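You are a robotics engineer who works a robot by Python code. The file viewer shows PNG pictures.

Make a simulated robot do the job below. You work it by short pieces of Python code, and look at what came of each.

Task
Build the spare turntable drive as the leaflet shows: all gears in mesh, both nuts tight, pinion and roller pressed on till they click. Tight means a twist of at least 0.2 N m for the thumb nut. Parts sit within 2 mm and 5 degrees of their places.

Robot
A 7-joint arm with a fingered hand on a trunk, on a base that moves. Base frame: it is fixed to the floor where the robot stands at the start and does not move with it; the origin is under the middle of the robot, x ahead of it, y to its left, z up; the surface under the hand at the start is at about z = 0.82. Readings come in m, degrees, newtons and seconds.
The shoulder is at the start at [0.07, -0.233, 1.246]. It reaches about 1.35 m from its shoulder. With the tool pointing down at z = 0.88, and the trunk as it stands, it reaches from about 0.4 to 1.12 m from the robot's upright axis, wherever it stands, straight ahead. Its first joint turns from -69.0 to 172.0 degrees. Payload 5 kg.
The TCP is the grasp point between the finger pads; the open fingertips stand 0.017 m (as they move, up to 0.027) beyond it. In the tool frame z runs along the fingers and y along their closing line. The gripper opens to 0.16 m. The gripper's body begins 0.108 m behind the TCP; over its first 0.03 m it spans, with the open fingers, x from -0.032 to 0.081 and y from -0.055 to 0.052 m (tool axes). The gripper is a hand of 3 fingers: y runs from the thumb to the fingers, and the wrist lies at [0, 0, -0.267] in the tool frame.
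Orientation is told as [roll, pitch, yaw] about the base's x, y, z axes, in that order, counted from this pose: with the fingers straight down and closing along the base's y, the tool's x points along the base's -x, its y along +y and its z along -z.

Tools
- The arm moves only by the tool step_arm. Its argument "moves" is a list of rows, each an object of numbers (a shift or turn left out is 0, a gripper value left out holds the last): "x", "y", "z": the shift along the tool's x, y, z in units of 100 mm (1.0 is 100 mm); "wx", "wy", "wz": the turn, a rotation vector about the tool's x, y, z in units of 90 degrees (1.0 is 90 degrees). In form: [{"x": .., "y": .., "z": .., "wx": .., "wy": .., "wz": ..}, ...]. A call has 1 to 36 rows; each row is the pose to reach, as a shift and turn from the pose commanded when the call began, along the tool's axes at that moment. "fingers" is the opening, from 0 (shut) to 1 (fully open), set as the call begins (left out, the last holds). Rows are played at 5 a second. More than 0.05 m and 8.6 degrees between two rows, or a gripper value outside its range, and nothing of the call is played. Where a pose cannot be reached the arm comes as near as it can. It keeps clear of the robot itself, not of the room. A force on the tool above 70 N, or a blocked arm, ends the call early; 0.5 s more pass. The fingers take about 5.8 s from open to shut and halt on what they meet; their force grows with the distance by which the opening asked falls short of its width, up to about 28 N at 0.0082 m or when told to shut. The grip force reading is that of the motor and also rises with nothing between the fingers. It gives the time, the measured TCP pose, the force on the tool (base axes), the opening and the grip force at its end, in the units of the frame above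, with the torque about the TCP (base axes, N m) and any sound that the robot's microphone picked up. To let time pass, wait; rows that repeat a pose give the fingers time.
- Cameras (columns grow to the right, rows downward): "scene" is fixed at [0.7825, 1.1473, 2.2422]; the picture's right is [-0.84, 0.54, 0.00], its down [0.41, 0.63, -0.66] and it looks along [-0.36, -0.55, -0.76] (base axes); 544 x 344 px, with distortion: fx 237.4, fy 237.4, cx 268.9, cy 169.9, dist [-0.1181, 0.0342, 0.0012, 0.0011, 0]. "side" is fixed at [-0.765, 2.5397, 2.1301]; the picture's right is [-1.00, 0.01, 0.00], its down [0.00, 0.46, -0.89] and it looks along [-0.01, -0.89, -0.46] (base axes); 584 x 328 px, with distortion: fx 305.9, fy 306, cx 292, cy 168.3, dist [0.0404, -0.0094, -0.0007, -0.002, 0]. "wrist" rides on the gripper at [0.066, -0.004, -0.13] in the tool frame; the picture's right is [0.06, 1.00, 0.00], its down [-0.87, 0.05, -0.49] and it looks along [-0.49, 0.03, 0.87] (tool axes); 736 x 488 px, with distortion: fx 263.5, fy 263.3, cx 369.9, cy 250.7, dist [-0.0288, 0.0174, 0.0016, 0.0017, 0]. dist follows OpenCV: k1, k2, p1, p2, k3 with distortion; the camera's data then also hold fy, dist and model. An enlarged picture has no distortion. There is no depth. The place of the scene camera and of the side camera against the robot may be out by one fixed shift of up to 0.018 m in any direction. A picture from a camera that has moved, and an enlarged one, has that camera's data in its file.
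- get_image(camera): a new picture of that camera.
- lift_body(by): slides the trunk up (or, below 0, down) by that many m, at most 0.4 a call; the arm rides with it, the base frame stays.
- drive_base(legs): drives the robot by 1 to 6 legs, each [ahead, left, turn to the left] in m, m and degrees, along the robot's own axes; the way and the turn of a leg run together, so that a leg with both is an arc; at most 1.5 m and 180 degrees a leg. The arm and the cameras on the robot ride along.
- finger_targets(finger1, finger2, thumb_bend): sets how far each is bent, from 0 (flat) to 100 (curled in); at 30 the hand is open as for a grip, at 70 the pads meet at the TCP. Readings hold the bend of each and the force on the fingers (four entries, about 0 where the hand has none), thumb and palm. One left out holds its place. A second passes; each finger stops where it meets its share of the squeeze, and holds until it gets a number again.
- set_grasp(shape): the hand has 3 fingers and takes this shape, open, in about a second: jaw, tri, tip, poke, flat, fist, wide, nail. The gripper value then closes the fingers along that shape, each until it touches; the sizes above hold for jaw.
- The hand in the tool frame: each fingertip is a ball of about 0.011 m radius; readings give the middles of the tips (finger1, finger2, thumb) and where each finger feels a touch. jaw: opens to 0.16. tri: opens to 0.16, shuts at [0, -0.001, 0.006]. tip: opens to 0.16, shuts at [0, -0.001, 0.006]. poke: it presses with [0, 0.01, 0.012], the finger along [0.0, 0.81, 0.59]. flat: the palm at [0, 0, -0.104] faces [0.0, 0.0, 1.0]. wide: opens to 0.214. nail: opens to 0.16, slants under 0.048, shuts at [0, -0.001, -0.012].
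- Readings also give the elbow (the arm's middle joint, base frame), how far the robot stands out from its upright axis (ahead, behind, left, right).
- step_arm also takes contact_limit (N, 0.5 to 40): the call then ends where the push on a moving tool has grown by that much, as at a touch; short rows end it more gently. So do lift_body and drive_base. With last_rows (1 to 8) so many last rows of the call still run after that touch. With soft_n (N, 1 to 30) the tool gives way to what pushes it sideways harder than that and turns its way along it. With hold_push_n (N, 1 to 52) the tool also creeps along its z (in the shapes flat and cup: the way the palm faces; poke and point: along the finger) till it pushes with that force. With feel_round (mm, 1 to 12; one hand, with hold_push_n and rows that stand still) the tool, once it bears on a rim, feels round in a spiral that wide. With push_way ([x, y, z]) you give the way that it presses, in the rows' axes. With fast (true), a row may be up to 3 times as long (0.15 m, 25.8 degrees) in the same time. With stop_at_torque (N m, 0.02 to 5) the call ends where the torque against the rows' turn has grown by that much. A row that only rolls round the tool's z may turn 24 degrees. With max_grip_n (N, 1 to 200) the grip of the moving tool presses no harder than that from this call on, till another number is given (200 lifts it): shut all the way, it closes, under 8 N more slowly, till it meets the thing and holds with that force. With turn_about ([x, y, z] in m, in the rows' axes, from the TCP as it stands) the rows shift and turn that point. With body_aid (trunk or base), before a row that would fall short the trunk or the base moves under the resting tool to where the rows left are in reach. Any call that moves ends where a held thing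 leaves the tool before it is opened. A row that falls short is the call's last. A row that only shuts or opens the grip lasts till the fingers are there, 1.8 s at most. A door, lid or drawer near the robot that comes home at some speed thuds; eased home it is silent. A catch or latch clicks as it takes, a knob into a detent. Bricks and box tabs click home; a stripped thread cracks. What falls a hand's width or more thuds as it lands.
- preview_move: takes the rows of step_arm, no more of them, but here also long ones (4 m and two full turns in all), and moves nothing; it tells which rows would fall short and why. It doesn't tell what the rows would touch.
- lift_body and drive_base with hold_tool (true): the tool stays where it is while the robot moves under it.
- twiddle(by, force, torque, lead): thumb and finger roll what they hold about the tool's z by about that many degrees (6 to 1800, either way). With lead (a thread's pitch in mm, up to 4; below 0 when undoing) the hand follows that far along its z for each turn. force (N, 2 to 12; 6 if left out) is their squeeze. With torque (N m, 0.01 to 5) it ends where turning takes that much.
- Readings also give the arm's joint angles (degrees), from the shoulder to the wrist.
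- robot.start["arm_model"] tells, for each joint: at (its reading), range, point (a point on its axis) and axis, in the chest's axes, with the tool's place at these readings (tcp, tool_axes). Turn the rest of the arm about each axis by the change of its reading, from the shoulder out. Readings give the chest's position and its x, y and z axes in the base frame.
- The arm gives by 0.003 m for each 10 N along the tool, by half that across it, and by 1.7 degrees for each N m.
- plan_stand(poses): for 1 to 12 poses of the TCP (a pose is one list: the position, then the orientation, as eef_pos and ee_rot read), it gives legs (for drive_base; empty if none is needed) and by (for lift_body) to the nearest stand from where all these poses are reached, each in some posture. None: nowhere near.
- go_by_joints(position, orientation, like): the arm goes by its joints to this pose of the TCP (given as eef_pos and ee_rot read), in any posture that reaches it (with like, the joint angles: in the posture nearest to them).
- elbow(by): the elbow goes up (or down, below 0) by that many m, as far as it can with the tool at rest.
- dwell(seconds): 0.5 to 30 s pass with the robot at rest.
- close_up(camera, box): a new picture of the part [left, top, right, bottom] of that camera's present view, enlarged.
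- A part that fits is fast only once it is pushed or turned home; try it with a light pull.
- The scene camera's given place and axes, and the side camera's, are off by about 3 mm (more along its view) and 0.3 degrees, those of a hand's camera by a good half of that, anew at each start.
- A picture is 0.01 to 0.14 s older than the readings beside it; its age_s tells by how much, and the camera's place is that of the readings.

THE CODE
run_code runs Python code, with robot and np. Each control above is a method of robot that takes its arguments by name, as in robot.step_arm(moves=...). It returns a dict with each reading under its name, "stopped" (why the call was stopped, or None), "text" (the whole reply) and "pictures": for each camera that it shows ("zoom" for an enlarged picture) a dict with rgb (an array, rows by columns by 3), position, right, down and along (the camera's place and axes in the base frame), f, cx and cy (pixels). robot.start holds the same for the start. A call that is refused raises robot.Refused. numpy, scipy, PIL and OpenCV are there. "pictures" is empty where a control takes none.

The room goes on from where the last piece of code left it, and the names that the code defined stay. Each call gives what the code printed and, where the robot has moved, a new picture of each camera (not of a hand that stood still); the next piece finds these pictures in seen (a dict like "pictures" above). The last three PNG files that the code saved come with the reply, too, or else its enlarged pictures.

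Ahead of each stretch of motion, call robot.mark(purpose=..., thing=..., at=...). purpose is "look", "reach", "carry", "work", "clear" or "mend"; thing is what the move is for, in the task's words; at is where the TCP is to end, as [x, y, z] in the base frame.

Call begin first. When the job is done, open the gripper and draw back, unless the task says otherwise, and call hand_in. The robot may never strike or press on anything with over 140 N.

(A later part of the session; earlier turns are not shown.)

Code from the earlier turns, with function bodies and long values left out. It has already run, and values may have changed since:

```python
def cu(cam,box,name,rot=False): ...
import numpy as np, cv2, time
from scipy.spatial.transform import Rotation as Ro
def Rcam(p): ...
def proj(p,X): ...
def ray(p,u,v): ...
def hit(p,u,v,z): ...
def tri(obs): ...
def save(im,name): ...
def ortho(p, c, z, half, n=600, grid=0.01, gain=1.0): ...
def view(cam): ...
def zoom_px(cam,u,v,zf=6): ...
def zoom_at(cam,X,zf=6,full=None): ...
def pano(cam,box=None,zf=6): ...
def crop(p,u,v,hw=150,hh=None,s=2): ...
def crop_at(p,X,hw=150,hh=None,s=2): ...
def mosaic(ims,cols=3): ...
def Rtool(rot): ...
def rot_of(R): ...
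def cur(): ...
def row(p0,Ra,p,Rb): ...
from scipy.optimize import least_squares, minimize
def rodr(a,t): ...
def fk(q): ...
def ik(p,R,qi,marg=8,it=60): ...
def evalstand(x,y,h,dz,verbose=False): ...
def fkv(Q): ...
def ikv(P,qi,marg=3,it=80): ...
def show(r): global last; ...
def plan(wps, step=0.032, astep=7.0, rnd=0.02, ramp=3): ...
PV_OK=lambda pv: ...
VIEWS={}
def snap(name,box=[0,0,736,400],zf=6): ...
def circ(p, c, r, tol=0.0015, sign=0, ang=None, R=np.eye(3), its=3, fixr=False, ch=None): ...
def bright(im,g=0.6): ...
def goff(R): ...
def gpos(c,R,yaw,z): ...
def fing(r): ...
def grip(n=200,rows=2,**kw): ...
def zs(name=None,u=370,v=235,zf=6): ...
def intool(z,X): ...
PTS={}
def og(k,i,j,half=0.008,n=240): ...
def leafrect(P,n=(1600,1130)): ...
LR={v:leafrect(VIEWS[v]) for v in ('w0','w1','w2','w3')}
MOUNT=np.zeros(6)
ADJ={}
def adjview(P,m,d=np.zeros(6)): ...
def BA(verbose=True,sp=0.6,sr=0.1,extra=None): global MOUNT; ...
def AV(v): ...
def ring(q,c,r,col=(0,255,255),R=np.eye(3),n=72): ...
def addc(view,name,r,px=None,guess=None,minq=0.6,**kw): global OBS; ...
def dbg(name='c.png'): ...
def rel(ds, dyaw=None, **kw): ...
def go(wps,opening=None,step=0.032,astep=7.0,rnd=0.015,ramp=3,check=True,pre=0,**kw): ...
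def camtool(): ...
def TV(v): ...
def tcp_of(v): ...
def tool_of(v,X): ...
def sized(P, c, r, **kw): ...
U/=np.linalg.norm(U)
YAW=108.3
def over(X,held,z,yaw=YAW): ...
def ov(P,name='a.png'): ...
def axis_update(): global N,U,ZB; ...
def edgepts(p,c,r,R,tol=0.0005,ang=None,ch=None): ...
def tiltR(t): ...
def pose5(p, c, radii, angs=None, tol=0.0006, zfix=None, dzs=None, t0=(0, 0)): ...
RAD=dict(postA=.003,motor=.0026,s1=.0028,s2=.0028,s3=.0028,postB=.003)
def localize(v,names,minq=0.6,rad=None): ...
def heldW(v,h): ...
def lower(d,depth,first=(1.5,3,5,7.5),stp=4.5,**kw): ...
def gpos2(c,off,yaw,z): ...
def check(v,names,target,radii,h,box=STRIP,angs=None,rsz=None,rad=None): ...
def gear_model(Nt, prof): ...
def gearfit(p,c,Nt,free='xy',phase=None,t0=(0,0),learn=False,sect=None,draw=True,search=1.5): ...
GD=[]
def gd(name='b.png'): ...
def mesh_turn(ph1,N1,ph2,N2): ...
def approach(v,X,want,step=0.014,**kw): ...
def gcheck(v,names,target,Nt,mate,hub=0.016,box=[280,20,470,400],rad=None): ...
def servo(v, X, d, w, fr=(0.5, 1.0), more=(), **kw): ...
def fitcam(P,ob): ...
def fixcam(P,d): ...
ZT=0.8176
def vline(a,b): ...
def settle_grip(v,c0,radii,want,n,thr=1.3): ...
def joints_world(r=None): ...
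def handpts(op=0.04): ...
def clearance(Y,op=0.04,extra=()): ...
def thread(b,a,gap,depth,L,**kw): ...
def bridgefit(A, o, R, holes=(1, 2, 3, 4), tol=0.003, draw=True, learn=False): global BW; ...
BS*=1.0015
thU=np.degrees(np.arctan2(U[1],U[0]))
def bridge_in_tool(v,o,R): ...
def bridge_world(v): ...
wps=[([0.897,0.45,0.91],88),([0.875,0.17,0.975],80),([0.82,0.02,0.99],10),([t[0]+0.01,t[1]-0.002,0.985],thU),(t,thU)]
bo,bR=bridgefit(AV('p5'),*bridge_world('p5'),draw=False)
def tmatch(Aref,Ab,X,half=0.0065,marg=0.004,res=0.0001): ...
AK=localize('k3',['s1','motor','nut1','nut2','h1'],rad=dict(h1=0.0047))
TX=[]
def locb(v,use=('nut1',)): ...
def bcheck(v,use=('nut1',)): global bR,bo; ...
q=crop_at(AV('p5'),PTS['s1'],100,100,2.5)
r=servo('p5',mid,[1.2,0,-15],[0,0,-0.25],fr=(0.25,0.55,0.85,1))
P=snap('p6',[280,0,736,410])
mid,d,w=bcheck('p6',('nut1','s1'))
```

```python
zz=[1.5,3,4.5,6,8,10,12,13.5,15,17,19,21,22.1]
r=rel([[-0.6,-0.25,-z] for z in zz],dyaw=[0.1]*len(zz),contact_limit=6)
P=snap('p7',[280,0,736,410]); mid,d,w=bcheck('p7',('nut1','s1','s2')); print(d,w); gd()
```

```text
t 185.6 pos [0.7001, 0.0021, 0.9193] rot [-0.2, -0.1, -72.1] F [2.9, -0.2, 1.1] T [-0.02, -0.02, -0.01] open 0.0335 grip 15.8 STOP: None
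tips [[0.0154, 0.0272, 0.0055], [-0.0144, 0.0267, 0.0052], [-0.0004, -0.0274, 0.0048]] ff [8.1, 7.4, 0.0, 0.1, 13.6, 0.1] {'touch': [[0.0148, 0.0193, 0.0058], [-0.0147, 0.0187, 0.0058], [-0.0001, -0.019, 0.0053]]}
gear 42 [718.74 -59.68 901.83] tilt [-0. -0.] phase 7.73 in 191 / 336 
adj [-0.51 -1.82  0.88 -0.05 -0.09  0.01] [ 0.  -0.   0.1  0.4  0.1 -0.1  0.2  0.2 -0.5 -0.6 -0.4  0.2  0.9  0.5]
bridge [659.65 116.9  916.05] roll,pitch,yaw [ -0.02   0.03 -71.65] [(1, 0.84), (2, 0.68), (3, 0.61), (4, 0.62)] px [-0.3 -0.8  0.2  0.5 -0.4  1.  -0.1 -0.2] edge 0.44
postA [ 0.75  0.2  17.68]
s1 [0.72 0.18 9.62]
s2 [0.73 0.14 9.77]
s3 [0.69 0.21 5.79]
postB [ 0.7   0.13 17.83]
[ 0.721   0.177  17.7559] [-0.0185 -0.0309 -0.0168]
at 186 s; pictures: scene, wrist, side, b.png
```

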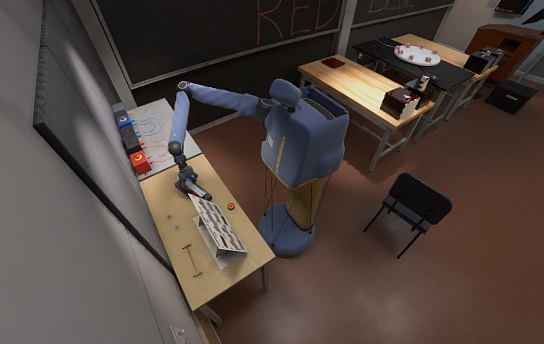

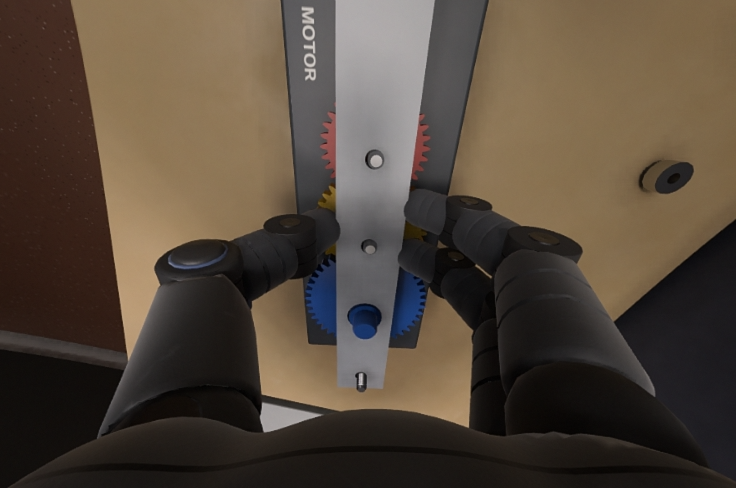

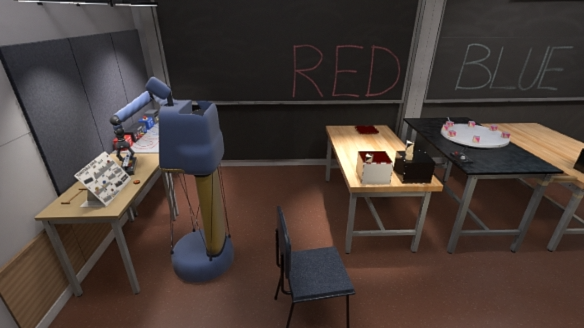

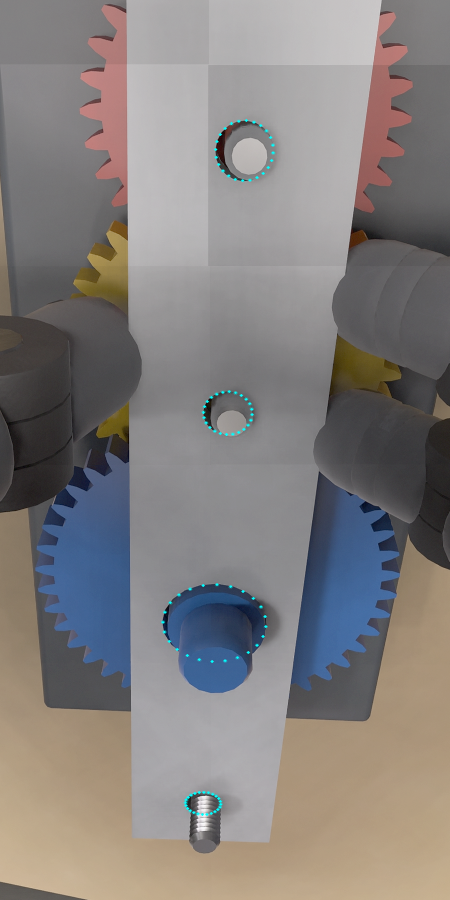

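```python
ims=[]
for v,k in (('p7','nut1'),('h7','nut1'),('h7','nut2'),('k1','nut1'),('k1','nut2'),('g4','nut2')):
    A=AV(v); c,rr,q_=circ(A,PTS[k],0.014,tol=0.002); print(v,k,c,rr,q_)
    m=np.abs(proj(A,c+[0.02,0,0])-proj(A,c)).max()+np.abs(proj(A,c+[0,0.02,0])-proj(A,c)).max()
    q=crop_at(A,c-[0,0,0.008],m*0.7,m*0.7,200/(m*0.7)); q['rgb']=bright(q['rgb']); ring(q,c,rr,n=32); ring(q,c-[0,0,0.012],rr,(255,255,0),n=32); ring(q,[c[0],c[1],ZT],rr,(255,0,0),n=32); ims.append(q['rgb'])
save(mosaic(ims,3),'a.png')
A=AV('b1'); z=AV('k4'); q=crop_at(z,PTS['postA']-[0,0,0.007],90,120,4); q['rgb']=bright(q['rgb'])
for h in np.arange(0,0.0141,0.002):
    u,v=proj(q,PTS['postA']+U*0.004-[0,0,h]); cv2.circle(q['rgb'],(int(u),int(v)),2,(255,0,0),-1)
save(q['rgb'],'b.png')
save(bright(LR['w2'][0][780:1130,0:800]),'c.png')
```

```text
p7 nut1 [0.9244 0.1012 0.8335] 0.012812606034748611 0.8333333333333334
h7 nut1 [0.9245 0.1014 0.8335] 0.012813623852611481 0.8416666666666667
h7 nut2 [0.9051 0.2031 0.8334] 0.012852820233017679 0.8
k1 nut1 [0.9244 0.1012 0.8335] 0.012810614324174113 0.8583333333333333
k1 nut2 [0.905  0.2027 0.8334] 0.012823819316983282 0.8416666666666667
g4 nut2 [0.905  0.2028 0.8334] 0.012825533613103304 0.7666666666666667
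at 186 s; pictures: a.png, b.png, c.png
```

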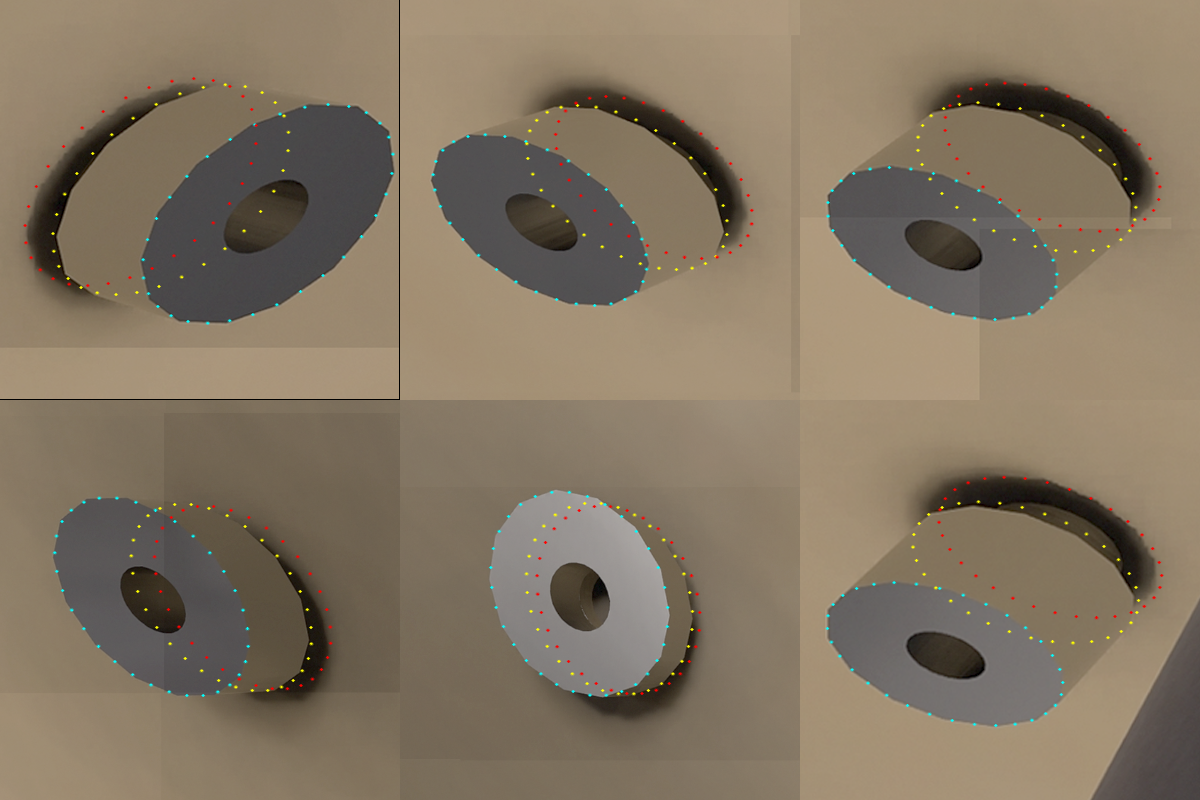

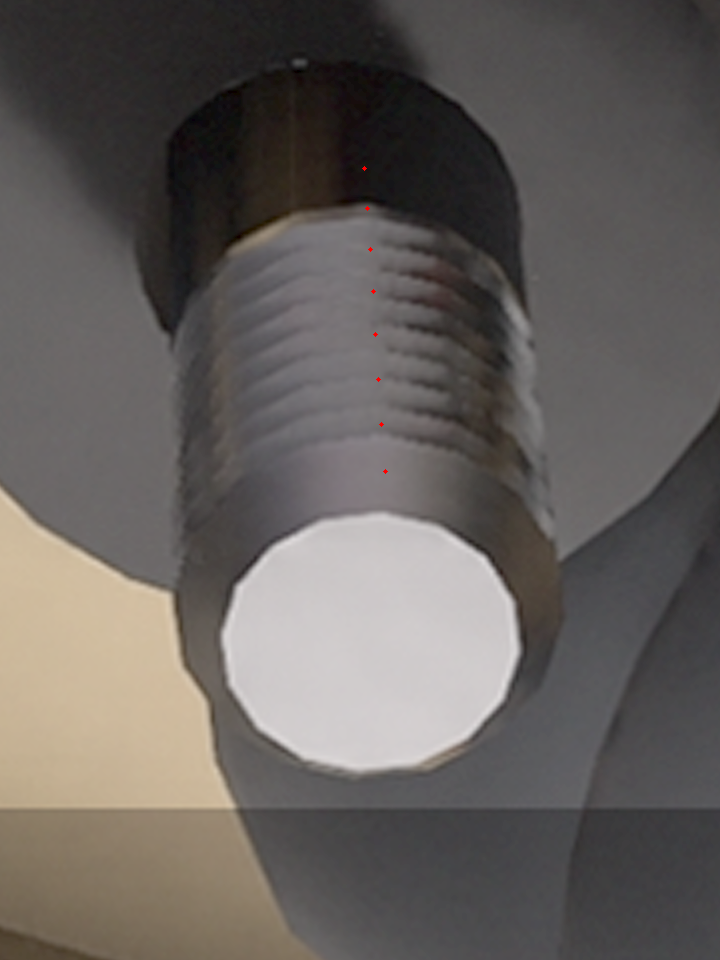

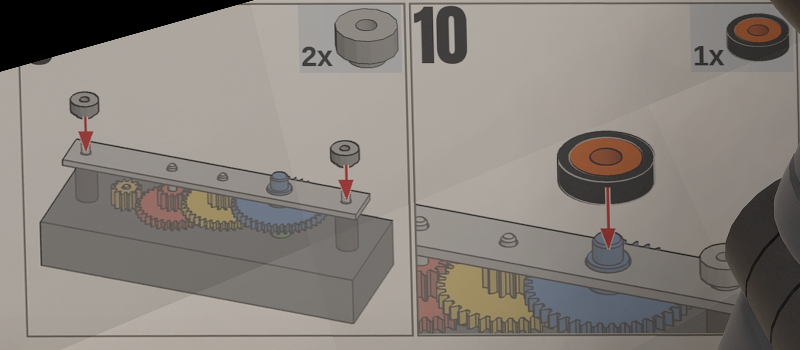

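```python
p,_=cur()
robot.mark(purpose='clear',thing='bridge plate',at=[p[0],p[1],0.97])
r=rel([[0.6,0.1,0.4]],opening=0.05)
g=gpos2(PTS['nut1'],(0.0004,0.0045),10,0.8395)
p,_=cur()
wps=[([p[0],p[1],0.965],-70),([g[0]-0.03,g[1]-0.012,0.955],5),([g[0],g[1],0.91],10),([g[0],g[1],0.872],10)]
rows,Y=plan(wps,ramp=4); assert clearance(Y,0.05)>0.015
robot.mark(purpose='reach',thing='thumb nut',at=g.tolist())
r=go(wps,ramp=4)
z=zs('n1',v=215); save(bright(z['rgb'],0.5),'a.png')
NR=[0.01282,0.0043]
A=AV('n1'); c_,rr,q_=circ(A,PTS['nut1'],0.0043,tol=0.003,its=5); print(c_,rr,q_); cc,nn=pose5(A,c_,NR); print(tool_of('n1',cc))
```

```text
t 186.8 pos [0.7003, 0.0021, 0.9192] rot [-0.3, -0.1, -72.1] F [0.5, -0.3, 0.5] T [-0.05, 0.01, -0.02] open 0.0488 grip 0.2 STOP: None
tips [[0.015, 0.0351, 0.0073], [-0.0145, 0.0349, 0.0073], [0.0002, -0.0365, 0.0052]] ff [0.0, 0.0, 0.1, 0.0, 0.1, 0.0] {}
leaflet clearance (np.float64(0.081), 9, array([ 0.09 ,  0.   , -0.15 ,  0.022])) wall 0.029
t 191.0 pos [0.9277, 0.0967, 0.8724] rot [0.1, -0.2, 10.2] F [-0.1, 0.3, 0.6] T [0.02, 0.01, -0.02] open 0.0492 grip 0.1 STOP: None
tips [[0.015, 0.0351, 0.0073], [-0.0145, 0.0349, 0.0073], [0.0002, -0.0365, 0.0052]] ff [0.1, 0.0, 0.0, 0.0, 0.0, 0.1] {}
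[0.9237 0.103  0.8335] 0.004352905368723123 1.0
pose5 [0.9235 0.1029 0.8341] tilt [0.11 0.05] d [25.64  8.68] in 0.83
[0.0019 0.0055 0.0392]
at 191 s; pictures: scene, wrist, side, a.png
```

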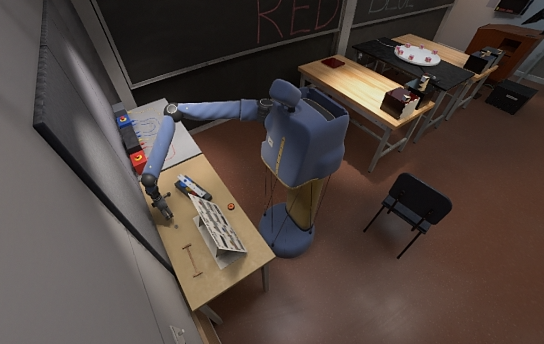

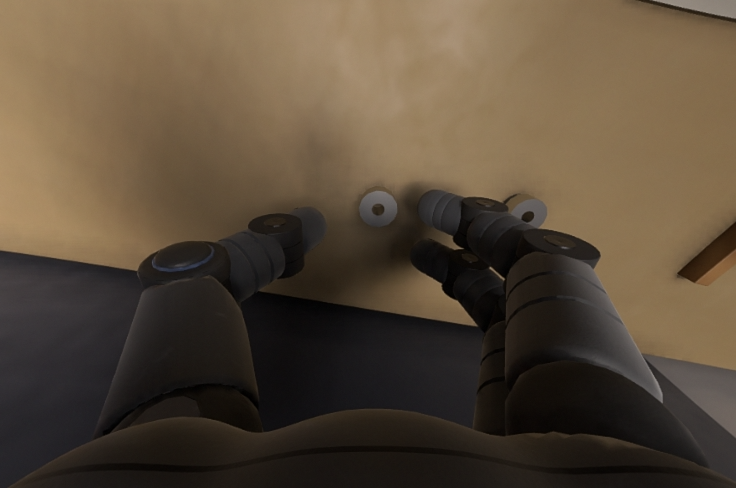

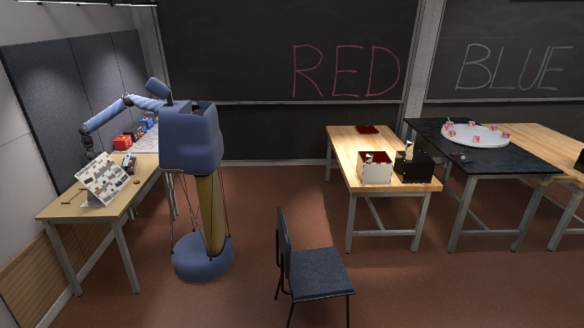

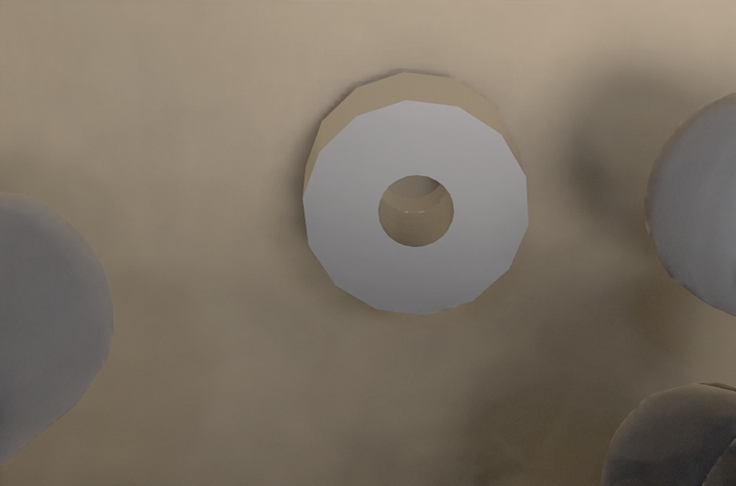

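```python
NR=[0.00435,0.01286]
r=approach('n1',c_,[0.5,4.0,5.9],step=0.015)
assert 'leant' not in r['text']
def settle_grip(v,c0,radii,want,n,thr=1.5):
    z=zs(v); A=AV(v); c_,rr,q_=circ(A,c0,min(radii),tol=0.0035,its=6); cc,nn=pose5(A,c_,radii); tt=tool_of(v,cc); print(tt)
    d=tcp_of(v)[1]@(tt-np.array(want)/1000)*1000; print('residual',d); assert np.linalg.norm(d)<5
    r=rel([d*0.6]*10,opening=0.0,max_grip_n=n) if np.linalg.norm(d)>thr else grip(n,5)
    z=zs(v+'g'); A=AV(v+'g'); c_,rr,q_=circ(A,cc,min(radii),tol=0.003,its=6); cc,nn=pose5(A,c_,radii); tt=tool_of(v+'g',cc); print(tt); save(bright(z['rgb'],0.5),'a.png')
    return tt
NR=[0.01286,0.00435]
held=settle_grip('n2',c_,NR,[0.5,4.0,5.9],8)
```

```text
shift [ -1.2887   1.386  -33.8307]
t 192.5 pos [0.9244, 0.098, 0.8382] rot [0.1, -0.3, 10.1] F [-1.0, 0.0, 0.9] T [-0.01, -0.01, 0.01] open 0.0492 grip 0.0 STOP: None
tips [[0.015, 0.0351, 0.0073], [-0.0145, 0.0349, 0.0073], [0.0002, -0.0365, 0.0052]] ff [0.0, 0.0, 0.0, 0.1, 0.0, 0.0] {}
pose5 [0.9237 0.1025 0.8324] tilt [-0.21  0.21] d [25.72  8.71] in 0.83
[0.0004 0.0048 0.0069]
residual [-0.0636  0.816  -0.9739]
t 195.0 pos [0.9244, 0.0982, 0.8381] rot [0.1, -0.3, 10.1] F [-0.2, -1.6, 0.2] T [0.01, -0.02, 0.01] open 0.0155 grip 6.2 STOP: None
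tips [[0.0145, 0.0162, 0.0068], [-0.0145, 0.0173, 0.0058], [0.0006, -0.0202, 0.0045]] ff [3.9, 1.9, 0.0, 0.0, 4.8, 0.0] {'mean force': [-0.02, 0.08, 0.1], 'touch': [[0.0102, 0.0089, 0.0063], [-0.0081, 0.0135, 0.0056], [-0.0019, -0.0094, 0.0055]]}
pose5 [0.9245 0.1008 0.8329] tilt [-1.09 -0.84] d [25.72  8.71] in 0.77
[-0.0001  0.0028  0.0064]
at 195 s; pictures: scene, wrist, side, a.png
```

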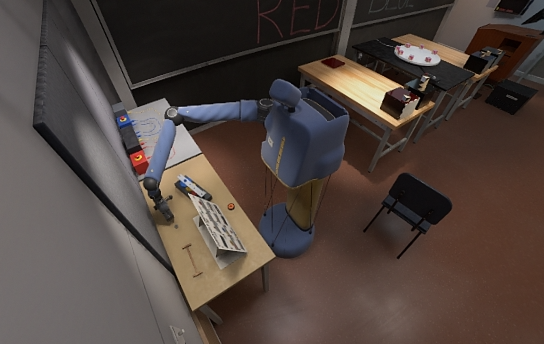

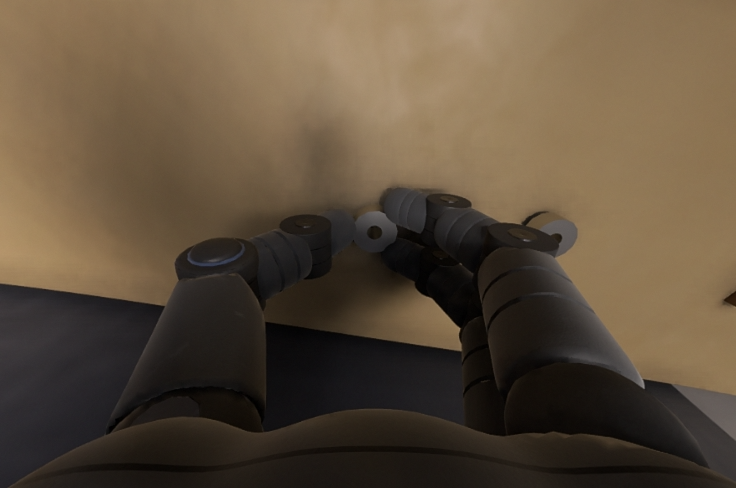

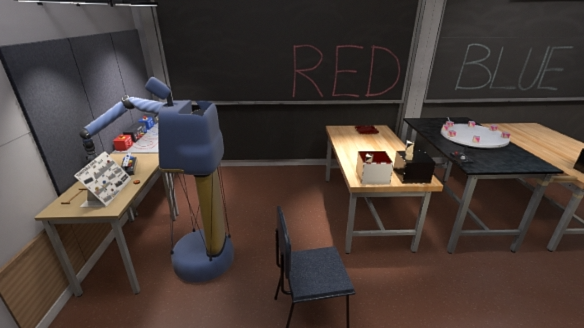

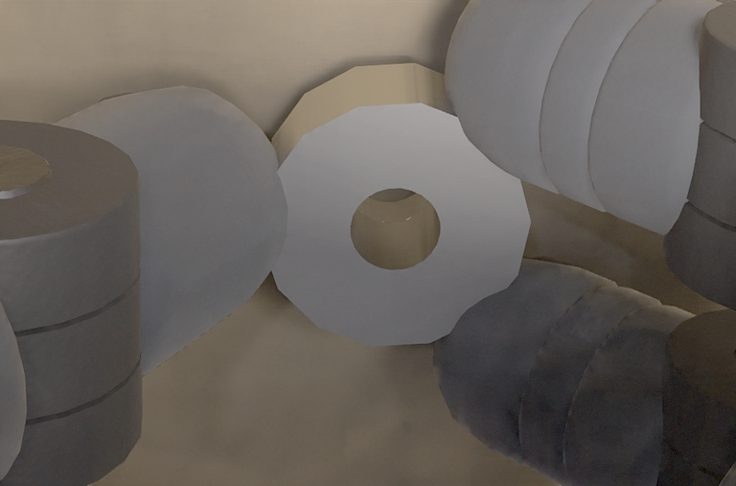

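```python
p,_=cur(); yw=YAW; t=over(PTS['postB'],held,0.958,yw)
wps=[(p+[0,0,0.06],None),([0.83,-0.02,0.97],None),([t[0]+0.006,t[1]+0.006,0.988],yw),(t,yw)]
rows,Y=plan(wps,ramp=4,rnd=0.012); assert clearance(Y,0.02)>0.015
robot.mark(purpose='carry',thing='thumb nut',at=[t[0],t[1],0.948])
r=go(wps,ramp=4,rnd=0.012)
P=snap('n3',[280,100,470,410]); save(bright(cv2.resize(P['rgb'],None,fx=0.5,fy=0.5,interpolation=cv2.INTER_AREA)),'a.png')
PTS['stub']=np.array([*PTS['s3'][:2],ZB+0.062]); RAD['stub']=0.00675
print(circ(AV('m5'),PTS['stub'],0.0068,tol=0.0007),circ(AV('p7'),PTS['stub'],0.0068,tol=0.0007))
A=localize('n3',['stub','s2','s1','postA'])
c_,rr,q_=circ(A,heldW('n3',held),0.00435,tol=0.0015,its=4); cc,nn=pose5(A,c_,NR); bot=cc-nn*0.016; print(tool_of('n3',cc),PTS['postB']-cc,PTS['postB']-bot)
```

```text
leaflet clearance (np.float64(0.132), 6, array([ 0.   ,  0.03 , -0.13 ,  0.036])) wall 0.032
t 199.3 pos [0.7425, -0.1195, 0.9612] rot [0.1, 0.1, 107.7] F [-0.2, 0.6, 0.5] T [0.0, 0.0, -0.03] open 0.0154 grip 7.7 STOP: None
tips [[0.0145, 0.0162, 0.0068], [-0.0151, 0.0176, 0.0064], [-0.0002, -0.0186, 0.0035]] ff [5.4, 2.7, 0.0, 0.1, 6.8, 0.0] {'touch': [[0.0092, 0.0096, 0.0063], [-0.0084, 0.0113, 0.0053], [-0.0005, -0.0103, 0.005]]}
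(array([ 0.7187, -0.0598,  0.9297]), np.float64(0.006758588088726376), 0.8916666666666667) (array([ 0.7188, -0.0599,  0.9297]), np.float64(0.006781604064715072), 0.9583333333333334)
   stub [-0.11  0.  ] 0.83   s2 [0.11 0.01] 0.83   s1 [0.06 0.03] 0.84   postA [0.8 0.8] 0.31
 adj [-0.1  -0.96 -0.64 -0.02  0.01  0.07] tcp [ 0.7418 -0.1198  0.9612] [  0.21   0.09 108.05]
pose5 [ 0.7391 -0.1206  0.955 ] tilt [ 1.29 -0.77] d [25.72  8.68] in 0.75
[-0.0001  0.0027  0.0062] [ 0.0002 -0.0004 -0.0273] [-0.     -0.0008 -0.0113]
at 199 s; pictures: scene, wrist, side, a.png
```

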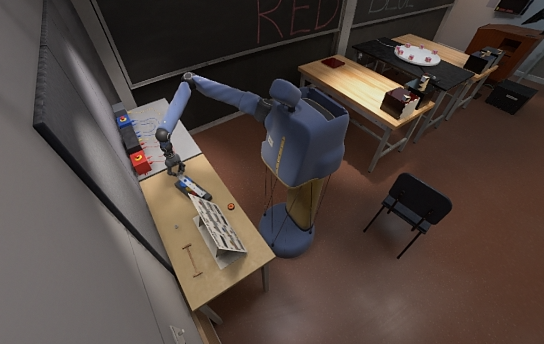

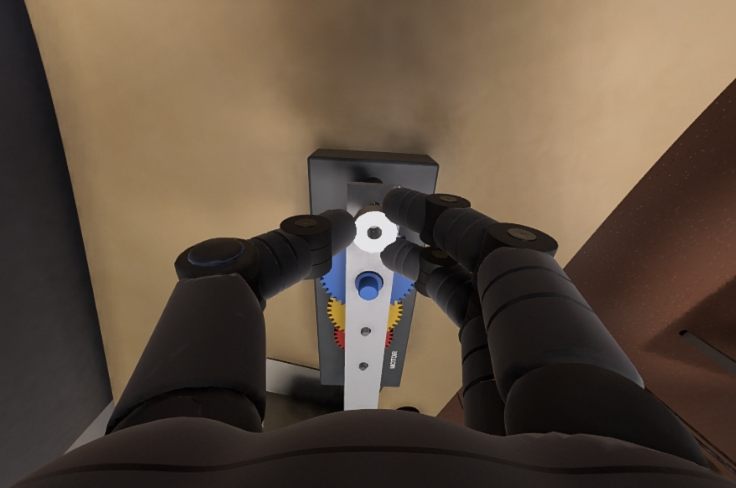

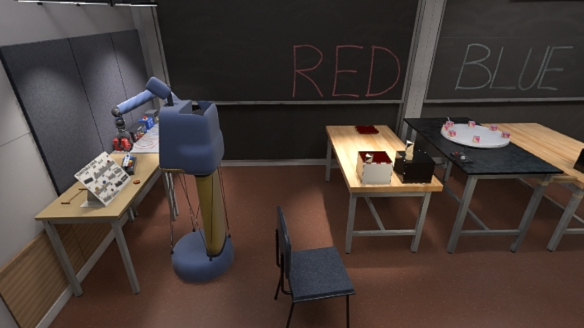

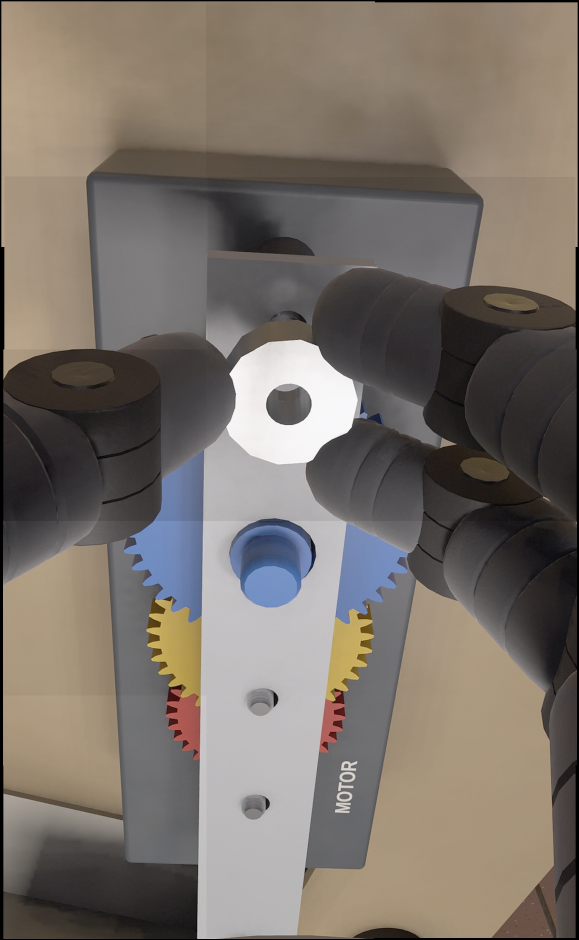

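```python
PTS['stub']=np.array([0.71875,-0.05985,ZB+0.062])
def ncheck(v,post,names,box=[290,150,450,410],zg=None):
    P=snap(v,box); A=localize(v,names)
    g=heldW(v,held) if zg is None else np.array([*PTS[post][:2],zg])
    c_,rr,q_=max([circ(A,g+[0,0,dz],0.01286,tol=0.0015,its=4) for dz in (-0.004,-0.002,0,0.002,0.004)],key=lambda t:t[2]); cc,nn=pose5(A,c_,NR)
    d=cc-A['position']; zax=(A['position']+d*((PTS[post]-A['position'])[:2]@d[:2])/(d[:2]@d[:2]))[2]
    print('in tool',(tool_of(v,cc)*1000).round(2),'off',((PTS[post]-cc)*1000).round(2),'gap to bridge: by size',round((cc[2]-0.016-ZB-0.0481)*1000,2),'on axis',round((zax-0.016-ZB-0.0481)*1000,2),'post in tool',(tool_of(v,PTS[post])*1000).round(2))
    save(bright(crop_at(TV(v),[0,0.003,0.006],380,260,1)['rgb'],0.6),'a.png')
    return cc
r=rel([[0,-0.6,-z] for z in (3,6,8.5,10,11,12,13,14,15,16,17,18,19,20)],contact_limit=3)
cc=ncheck('n4','postB',['stub','s2','s1'])
```

```text
t 202.4 pos [0.7411, -0.1204, 0.941] rot [0.2, 0.0, 108.4] F [0.6, 2.1, 0.3] T [-0.02, 0.0, -0.02] open 0.0136 grip 7.3 STOP: stopped in row 13: the force on the tool changed by as much as was asked; the commanded pose now lies on the row's line, as far along as the tool got
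tips [[0.0146, 0.0154, 0.0068], [-0.0151, 0.0176, 0.0064], [-0.0005, -0.0209, 0.0048]] ff [3.8, 2.5, 0.0, 0.1, 6.3, 0.0] {'touch': [[0.0103, 0.0087, 0.0055], [-0.0085, 0.012, 0.0051], [-0.0007, -0.0104, 0.0053]], 'stopped in row 13': "the force on the tool changed by as much as was asked; the commanded pose now lies on the row's line, as far along as the tool got"}
   stub [0.02 0.12] 0.87   s2 [ 0.06 -0.  ] 0.85   s1 [ 0.09 -0.02] 0.84
 adj [ 0.2  -0.1   0.61  0.03  0.01  0.02] tcp [ 0.7413 -0.1203  0.9424] [  0.21  -0.08 108.4 ]
pose5 [ 0.7389 -0.1203  0.9355] tilt [0.09 0.45] d [25.72  8.68] in 0.74
in tool [-0.66  2.2   6.83] off [ 0.36 -0.64 -7.79] gap to bridge: by size 3.72 on axis 5.26 post in tool [ 0.08  2.03 14.61]
at 202 s; pictures: scene, wrist, side, a.png
```

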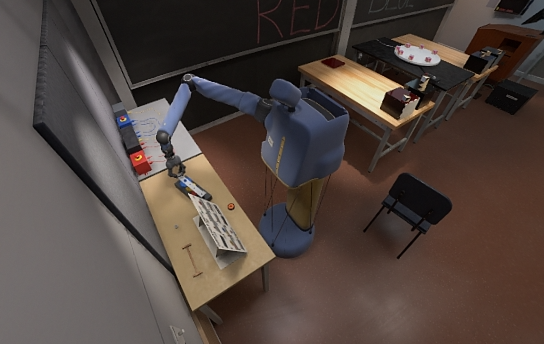

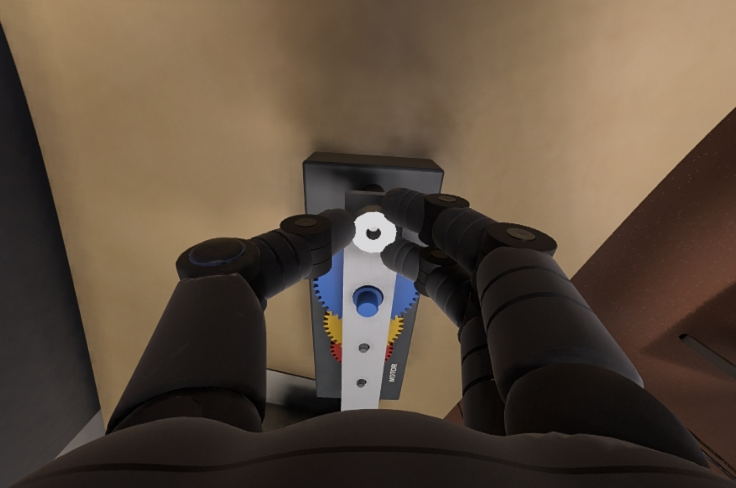

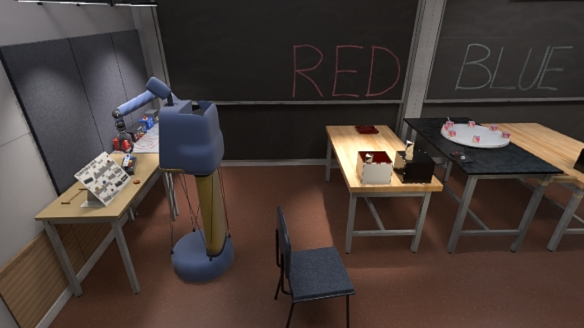

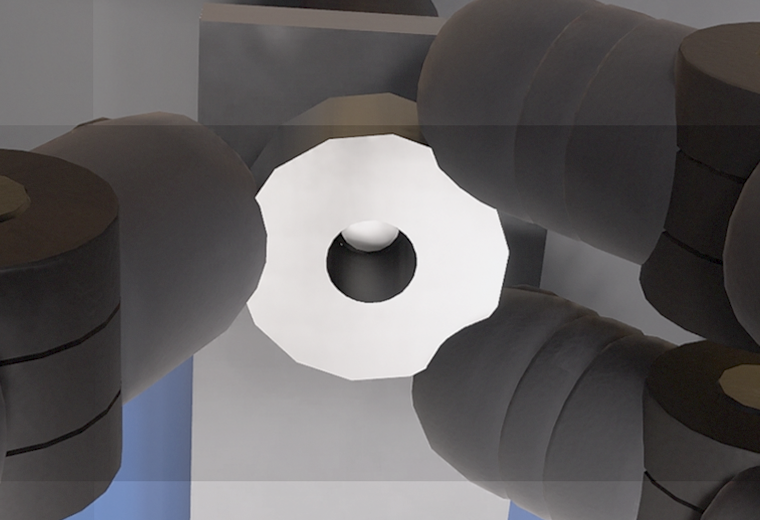

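```python
r=rel([[0.1,0.3,-z] for z in (0.6,1.2,1.8,2.4,3.0,3.6)],contact_limit=3)
cc=ncheck('n5','postB',['stub','s2','s1'])
```

```text
t 203.7 pos [0.7413, -0.1204, 0.9407] rot [0.3, 0.0, 108.4] F [0.4, 2.9, 1.1] T [-0.01, 0.04, -0.01] open 0.014 grip 7.5 STOP: stopped in row 4: the force on the tool changed by as much as was asked; the commanded pose now lies on the row's line, as far along as the tool got
tips [[0.0146, 0.0154, 0.0068], [-0.0151, 0.0176, 0.0064], [-0.0005, -0.0209, 0.0048]] ff [4.4, 3.4, 0.1, 0.0, 6.6, 0.0] {'touch': [[0.0096, 0.0092, 0.0063], [-0.0079, 0.0128, 0.0055], [-0.0005, -0.0106, 0.0056]], 'stopped in row 4': "the force on the tool changed by as much as was asked; the commanded pose now lies on the row's line, as far along as the tool got"}
   stub [-0.03  0.04] 0.85   s2 [ 0.01 -0.08] 0.87   s1 [ 0.02 -0.06] 0.85
 adj [ 0.19 -0.03  0.62  0.03  0.01  0.02] tcp [ 0.7415 -0.1203  0.9421] [  0.25  -0.06 108.39]
pose5 [ 0.739  -0.1204  0.9357] tilt [-0.    0.08] d [25.72  8.68] in 0.75
in tool [-0.66  2.42  6.4 ] off [ 0.34 -0.59 -7.91] gap to bridge: by size 3.84 on axis 5.25 post in tool [ 0.02  2.24 14.31]
at 204 s; pictures: scene, wrist, side, a.png
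```

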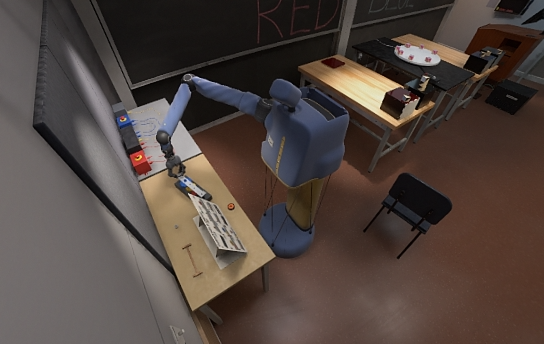

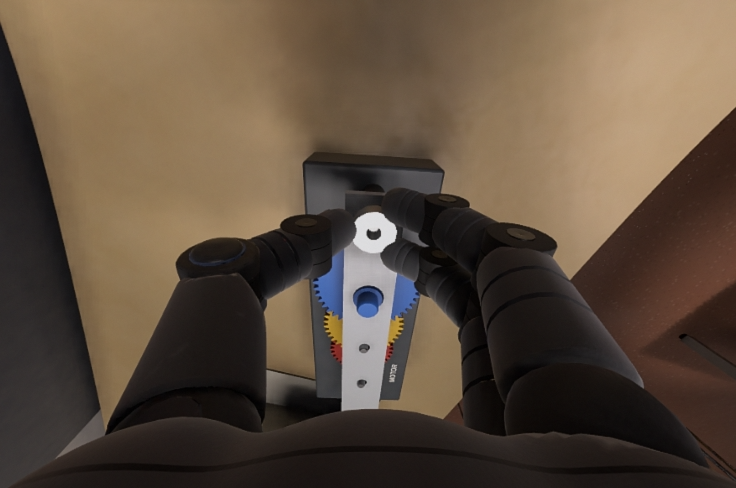

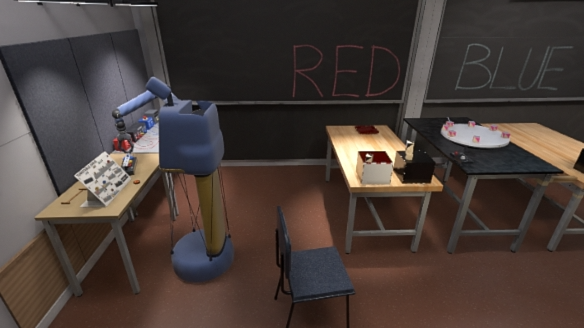

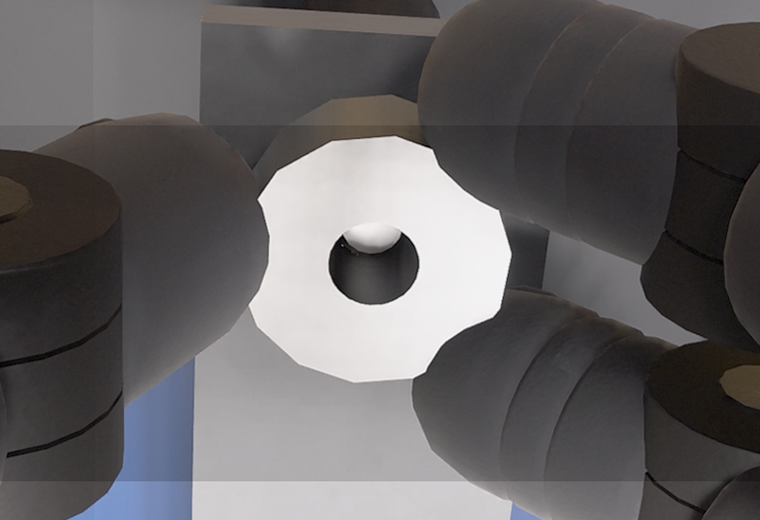

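```python
robot.mark(purpose='work',thing='thumb nut',at=[0.7413,-0.1204,0.937])
r=show(robot.twiddle(by=360,force=6,torque=0.3,lead=1.25)); print(r['text'])
cc=ncheck('n6','postB',['stub','s2','s1'],zg=0.9345,box=[200,150,540,410])
```

```text
t 219.5 pos [0.7396, -0.1196, 0.9398] rot [-0.1, 0.2, -71.4] F [-0.1, -0.3, 0.9] T [-0.01, -0.04, 0.01] open 0.0196 grip 0.1 STOP: None
time: 219.5
eef_pos: [0.7396, -0.1196, 0.9398]
ee_rot: [-0.1, 0.2, -71.4]
contact_force: [-0.1, -0.3, 0.9]
mean force: [-0.14, 0.85, -0.22]
wrist_torque: [-0.01, -0.04, 0.01]
opening: 0.0196
gripper_force: 0.1
shape: tip
bend: [65.0, 65.0, 65.0]
finger forces: [0.0, 0.0, 0.1, 0.0, 0.7, 0.0]
fingertips: [[0.0154, 0.0202, 0.0075], [-0.0147, 0.0198, 0.0062], [-0.0001, -0.0233, 0.0048]]
touch: [-, -, [-0.0002, -0.0117, 0.0057]]
joint angles: [88.2, 61.2, -95.0, 105.3, -83.8, -2.8, 115.0]
elbow: [0.4078, -0.3813, 1.3538]
trunk travel left (down, up): [-0.758, 0.182]
robot x, y, heading: [0.0392, 0.3272, -0.3]
stands out: [0.778, 0.28, 0.28, 0.802]
chest position: [0.0448, 0.321, 1.3657]
chest axes: [[1.0, -0.0063, -0.0039], [0.0063, 1.0, 0.0053], [0.0038, -0.0054, 1.0]]
fingers rolled: 360.0
strokes: 3
Traceback (most recent call last):
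  File "code93", line 4, in <module>
    cc=ncheck('n6','postB',['stub','s2','s1'],zg=0.9345,box=[200,150,540,410])
  File "code91", line 4, in ncheck
    P=snap(v,box); A=localize(v,names)
                     ~~~~~~~~^^^^^^^^^
  File "code35", line 18, in localize
    ADJ[v]=least_squares(res,ADJ[v]).x
           ~~~~~~~~~~~~~^^^^^^^^^^^^
  File "code35", line 16, in res
    Q=adjview(P,MOUNT,d); e=np.concatenate([proj(Q,PTS[k])-uv for k,uv in ob])/0.8
                            ~~~~~~~~~~~~~~^^^^^^^^^^^^^^^^^^^^^^^^^^^^^^^^^^^^
ValueError: need at least one array to concatenate
at 219 s; pictures: scene, wrist, side, 1311_zoom.png, 1312_zoom.png, 1313_zoom.png
```

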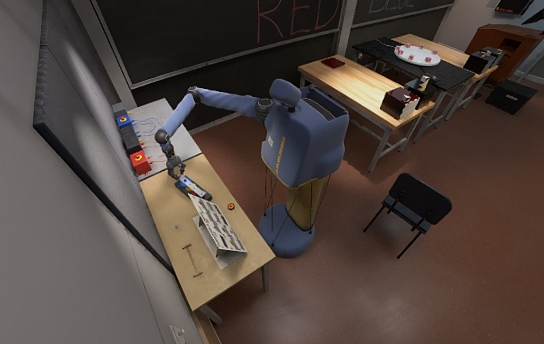

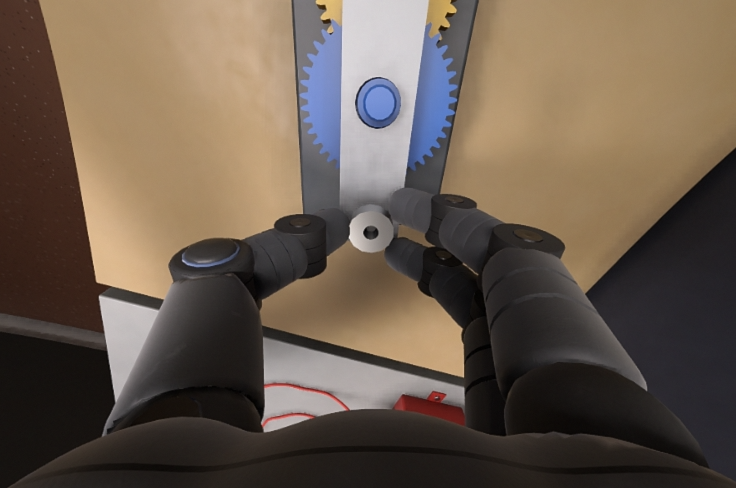

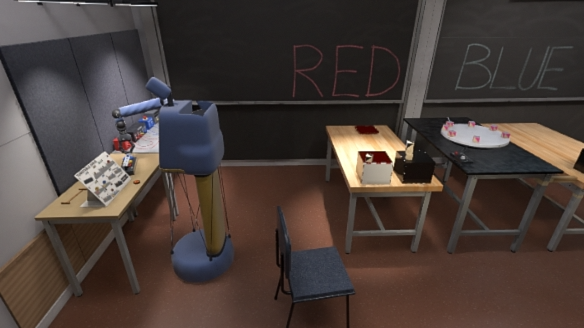

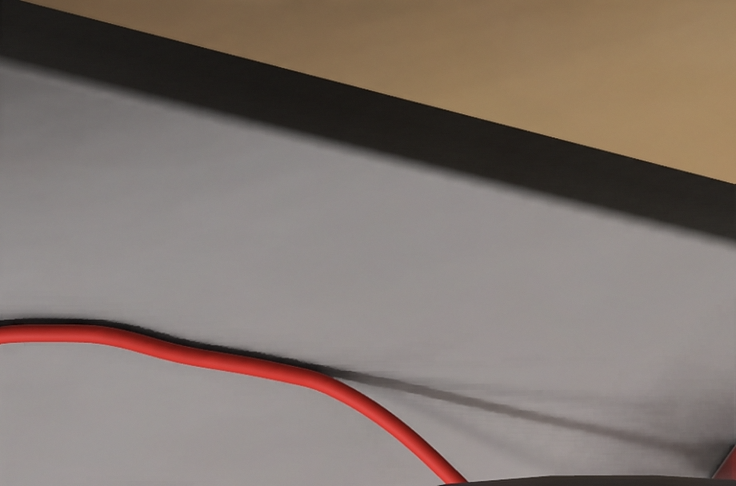

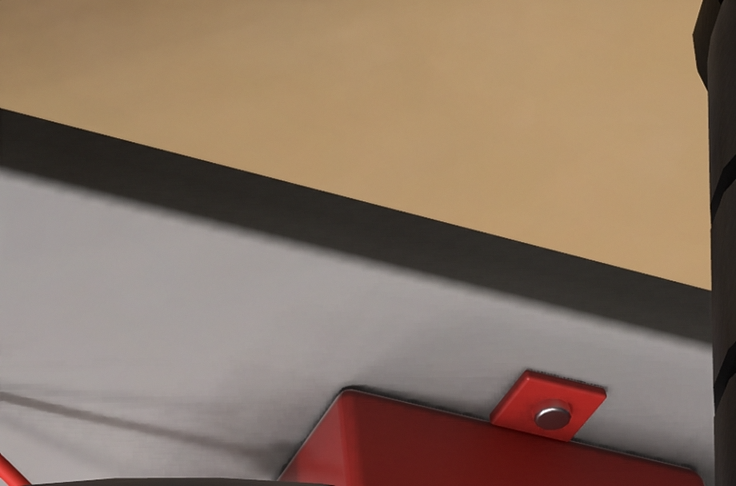

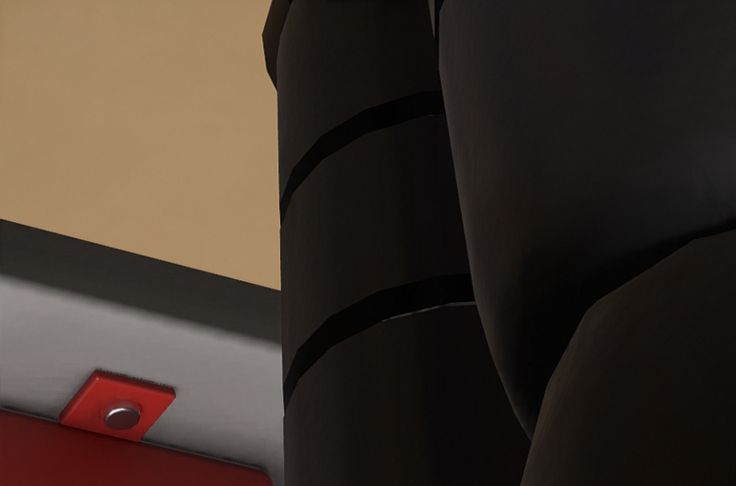

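```python
cc=ncheck('n6','postB',['stub'],zg=0.9345,box=[290,60,450,300])
print(circ(AV('n6'),PTS['postB'],0.003,tol=0.0005,fixr=True))
```

```text
Traceback (most recent call last):
  File "code94", line 2, in <module>
    cc=ncheck('n6','postB',['stub'],zg=0.9345,box=[290,60,450,300])
  File "code91", line 4, in ncheck
    P=snap(v,box); A=localize(v,names)
                     ~~~~~~~~^^^^^^^^^
  File "code35", line 18, in localize
    ADJ[v]=least_squares(res,ADJ[v]).x
           ~~~~~~~~~~~~~^^^^^^^^^^^^
  File "code35", line 16, in res
    Q=adjview(P,MOUNT,d); e=np.concatenate([proj(Q,PTS[k])-uv for k,uv in ob])/0.8
                            ~~~~~~~~~~~~~~^^^^^^^^^^^^^^^^^^^^^^^^^^^^^^^^^^^^
ValueError: need at least one array to concatenate
at 219 s; pictures: 1320_zoom.png, 1321_zoom.png, 1322_zoom.png
```

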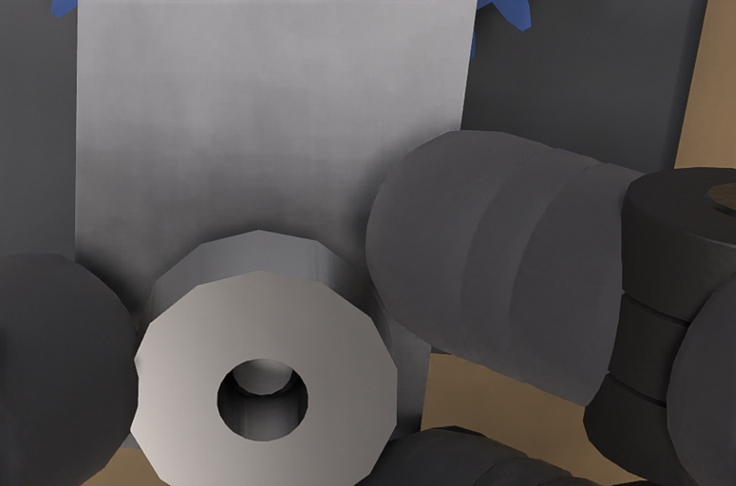

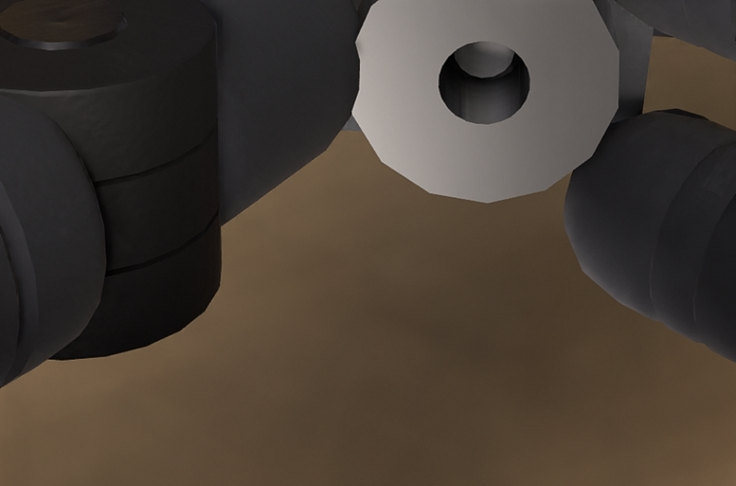

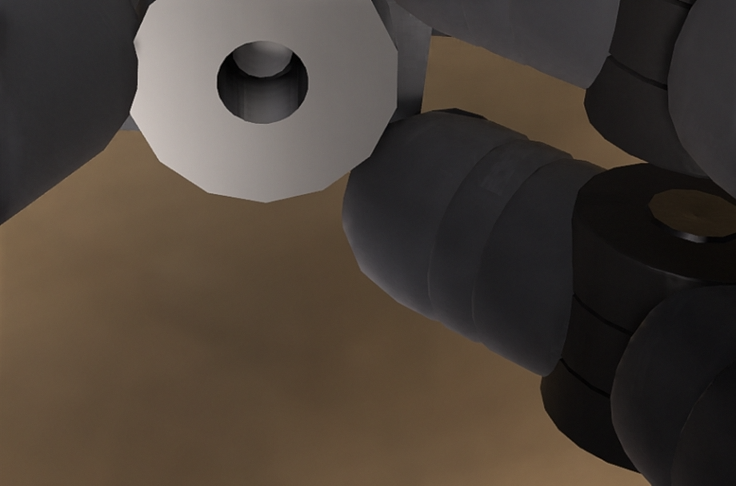

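```python
def nutgap(v,post):
    A=AV(v); p_,R_=tcp_of(v)
    c_,rr,q_=max([circ(A,p_+R_@np.array([a,b,6])/1000,0.00435,tol=0.001,its=3,fixr=True) for a in np.arange(-3,3.1,1.5) for b in np.arange(-3,6.1,1.5)],key=lambda t:t[2])
    cc,nn=pose5(A,c_,NR); d=cc-A['position']; e=np.array([d[0],d[1],0]); e/=np.linalg.norm(e); az=np.degrees(np.arctan2(e[1],e[0])); out=[]
    for h in np.arange(3,10.1,0.5):
        c,rr,q=circ(A,cc-[0,0,h/1000],0.003,tol=0.0004,fixr=True,ang=np.arange(az-60,az+60,3),its=2); out.append((round(q,2),round(h-((c-cc)@e)*1000*(-d[2])/np.linalg.norm(d[:2]),2)))
    print('nut in tool',(tool_of(v,cc)*1000).round(2),'post depth',sorted(set(o for o in out if o[0]>0.7)))
    q=crop_at(A,cc,90,90,2.5); q['rgb']=bright(q['rgb']); GD.append(q['rgb']); return cc
nutgap('n5','postB'); cc=nutgap('n6','postB')
A=AV('n6'); GD.append(bright(ortho(A,PTS['stub'],PTS['stub'][2],0.015,450,0.005))); gd()
```

```text
pose5 [ 0.739  -0.1204  0.9357] tilt [-0.01  0.09] d [25.72  8.68] in 0.74
nut in tool [-0.63  2.42  6.39] post depth [(0.75, np.float64(10.43)), (0.82, np.float64(8.53)), (0.82, np.float64(8.88)), (0.82, np.float64(8.89)), (0.85, np.float64(8.87)), (1.0, np.float64(8.87))]
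pose5 [ 0.74   -0.118   0.9346] tilt [-0.05 -0.14] d [25.72  8.7 ] in 0.81
nut in tool [0.1  0.66 5.5 ] post depth [(0.8, np.float64(5.81)), (1.0, np.float64(7.71)), (1.0, np.float64(7.72)), (1.0, np.float64(7.78))]
at 219 s; pictures: b.png
```

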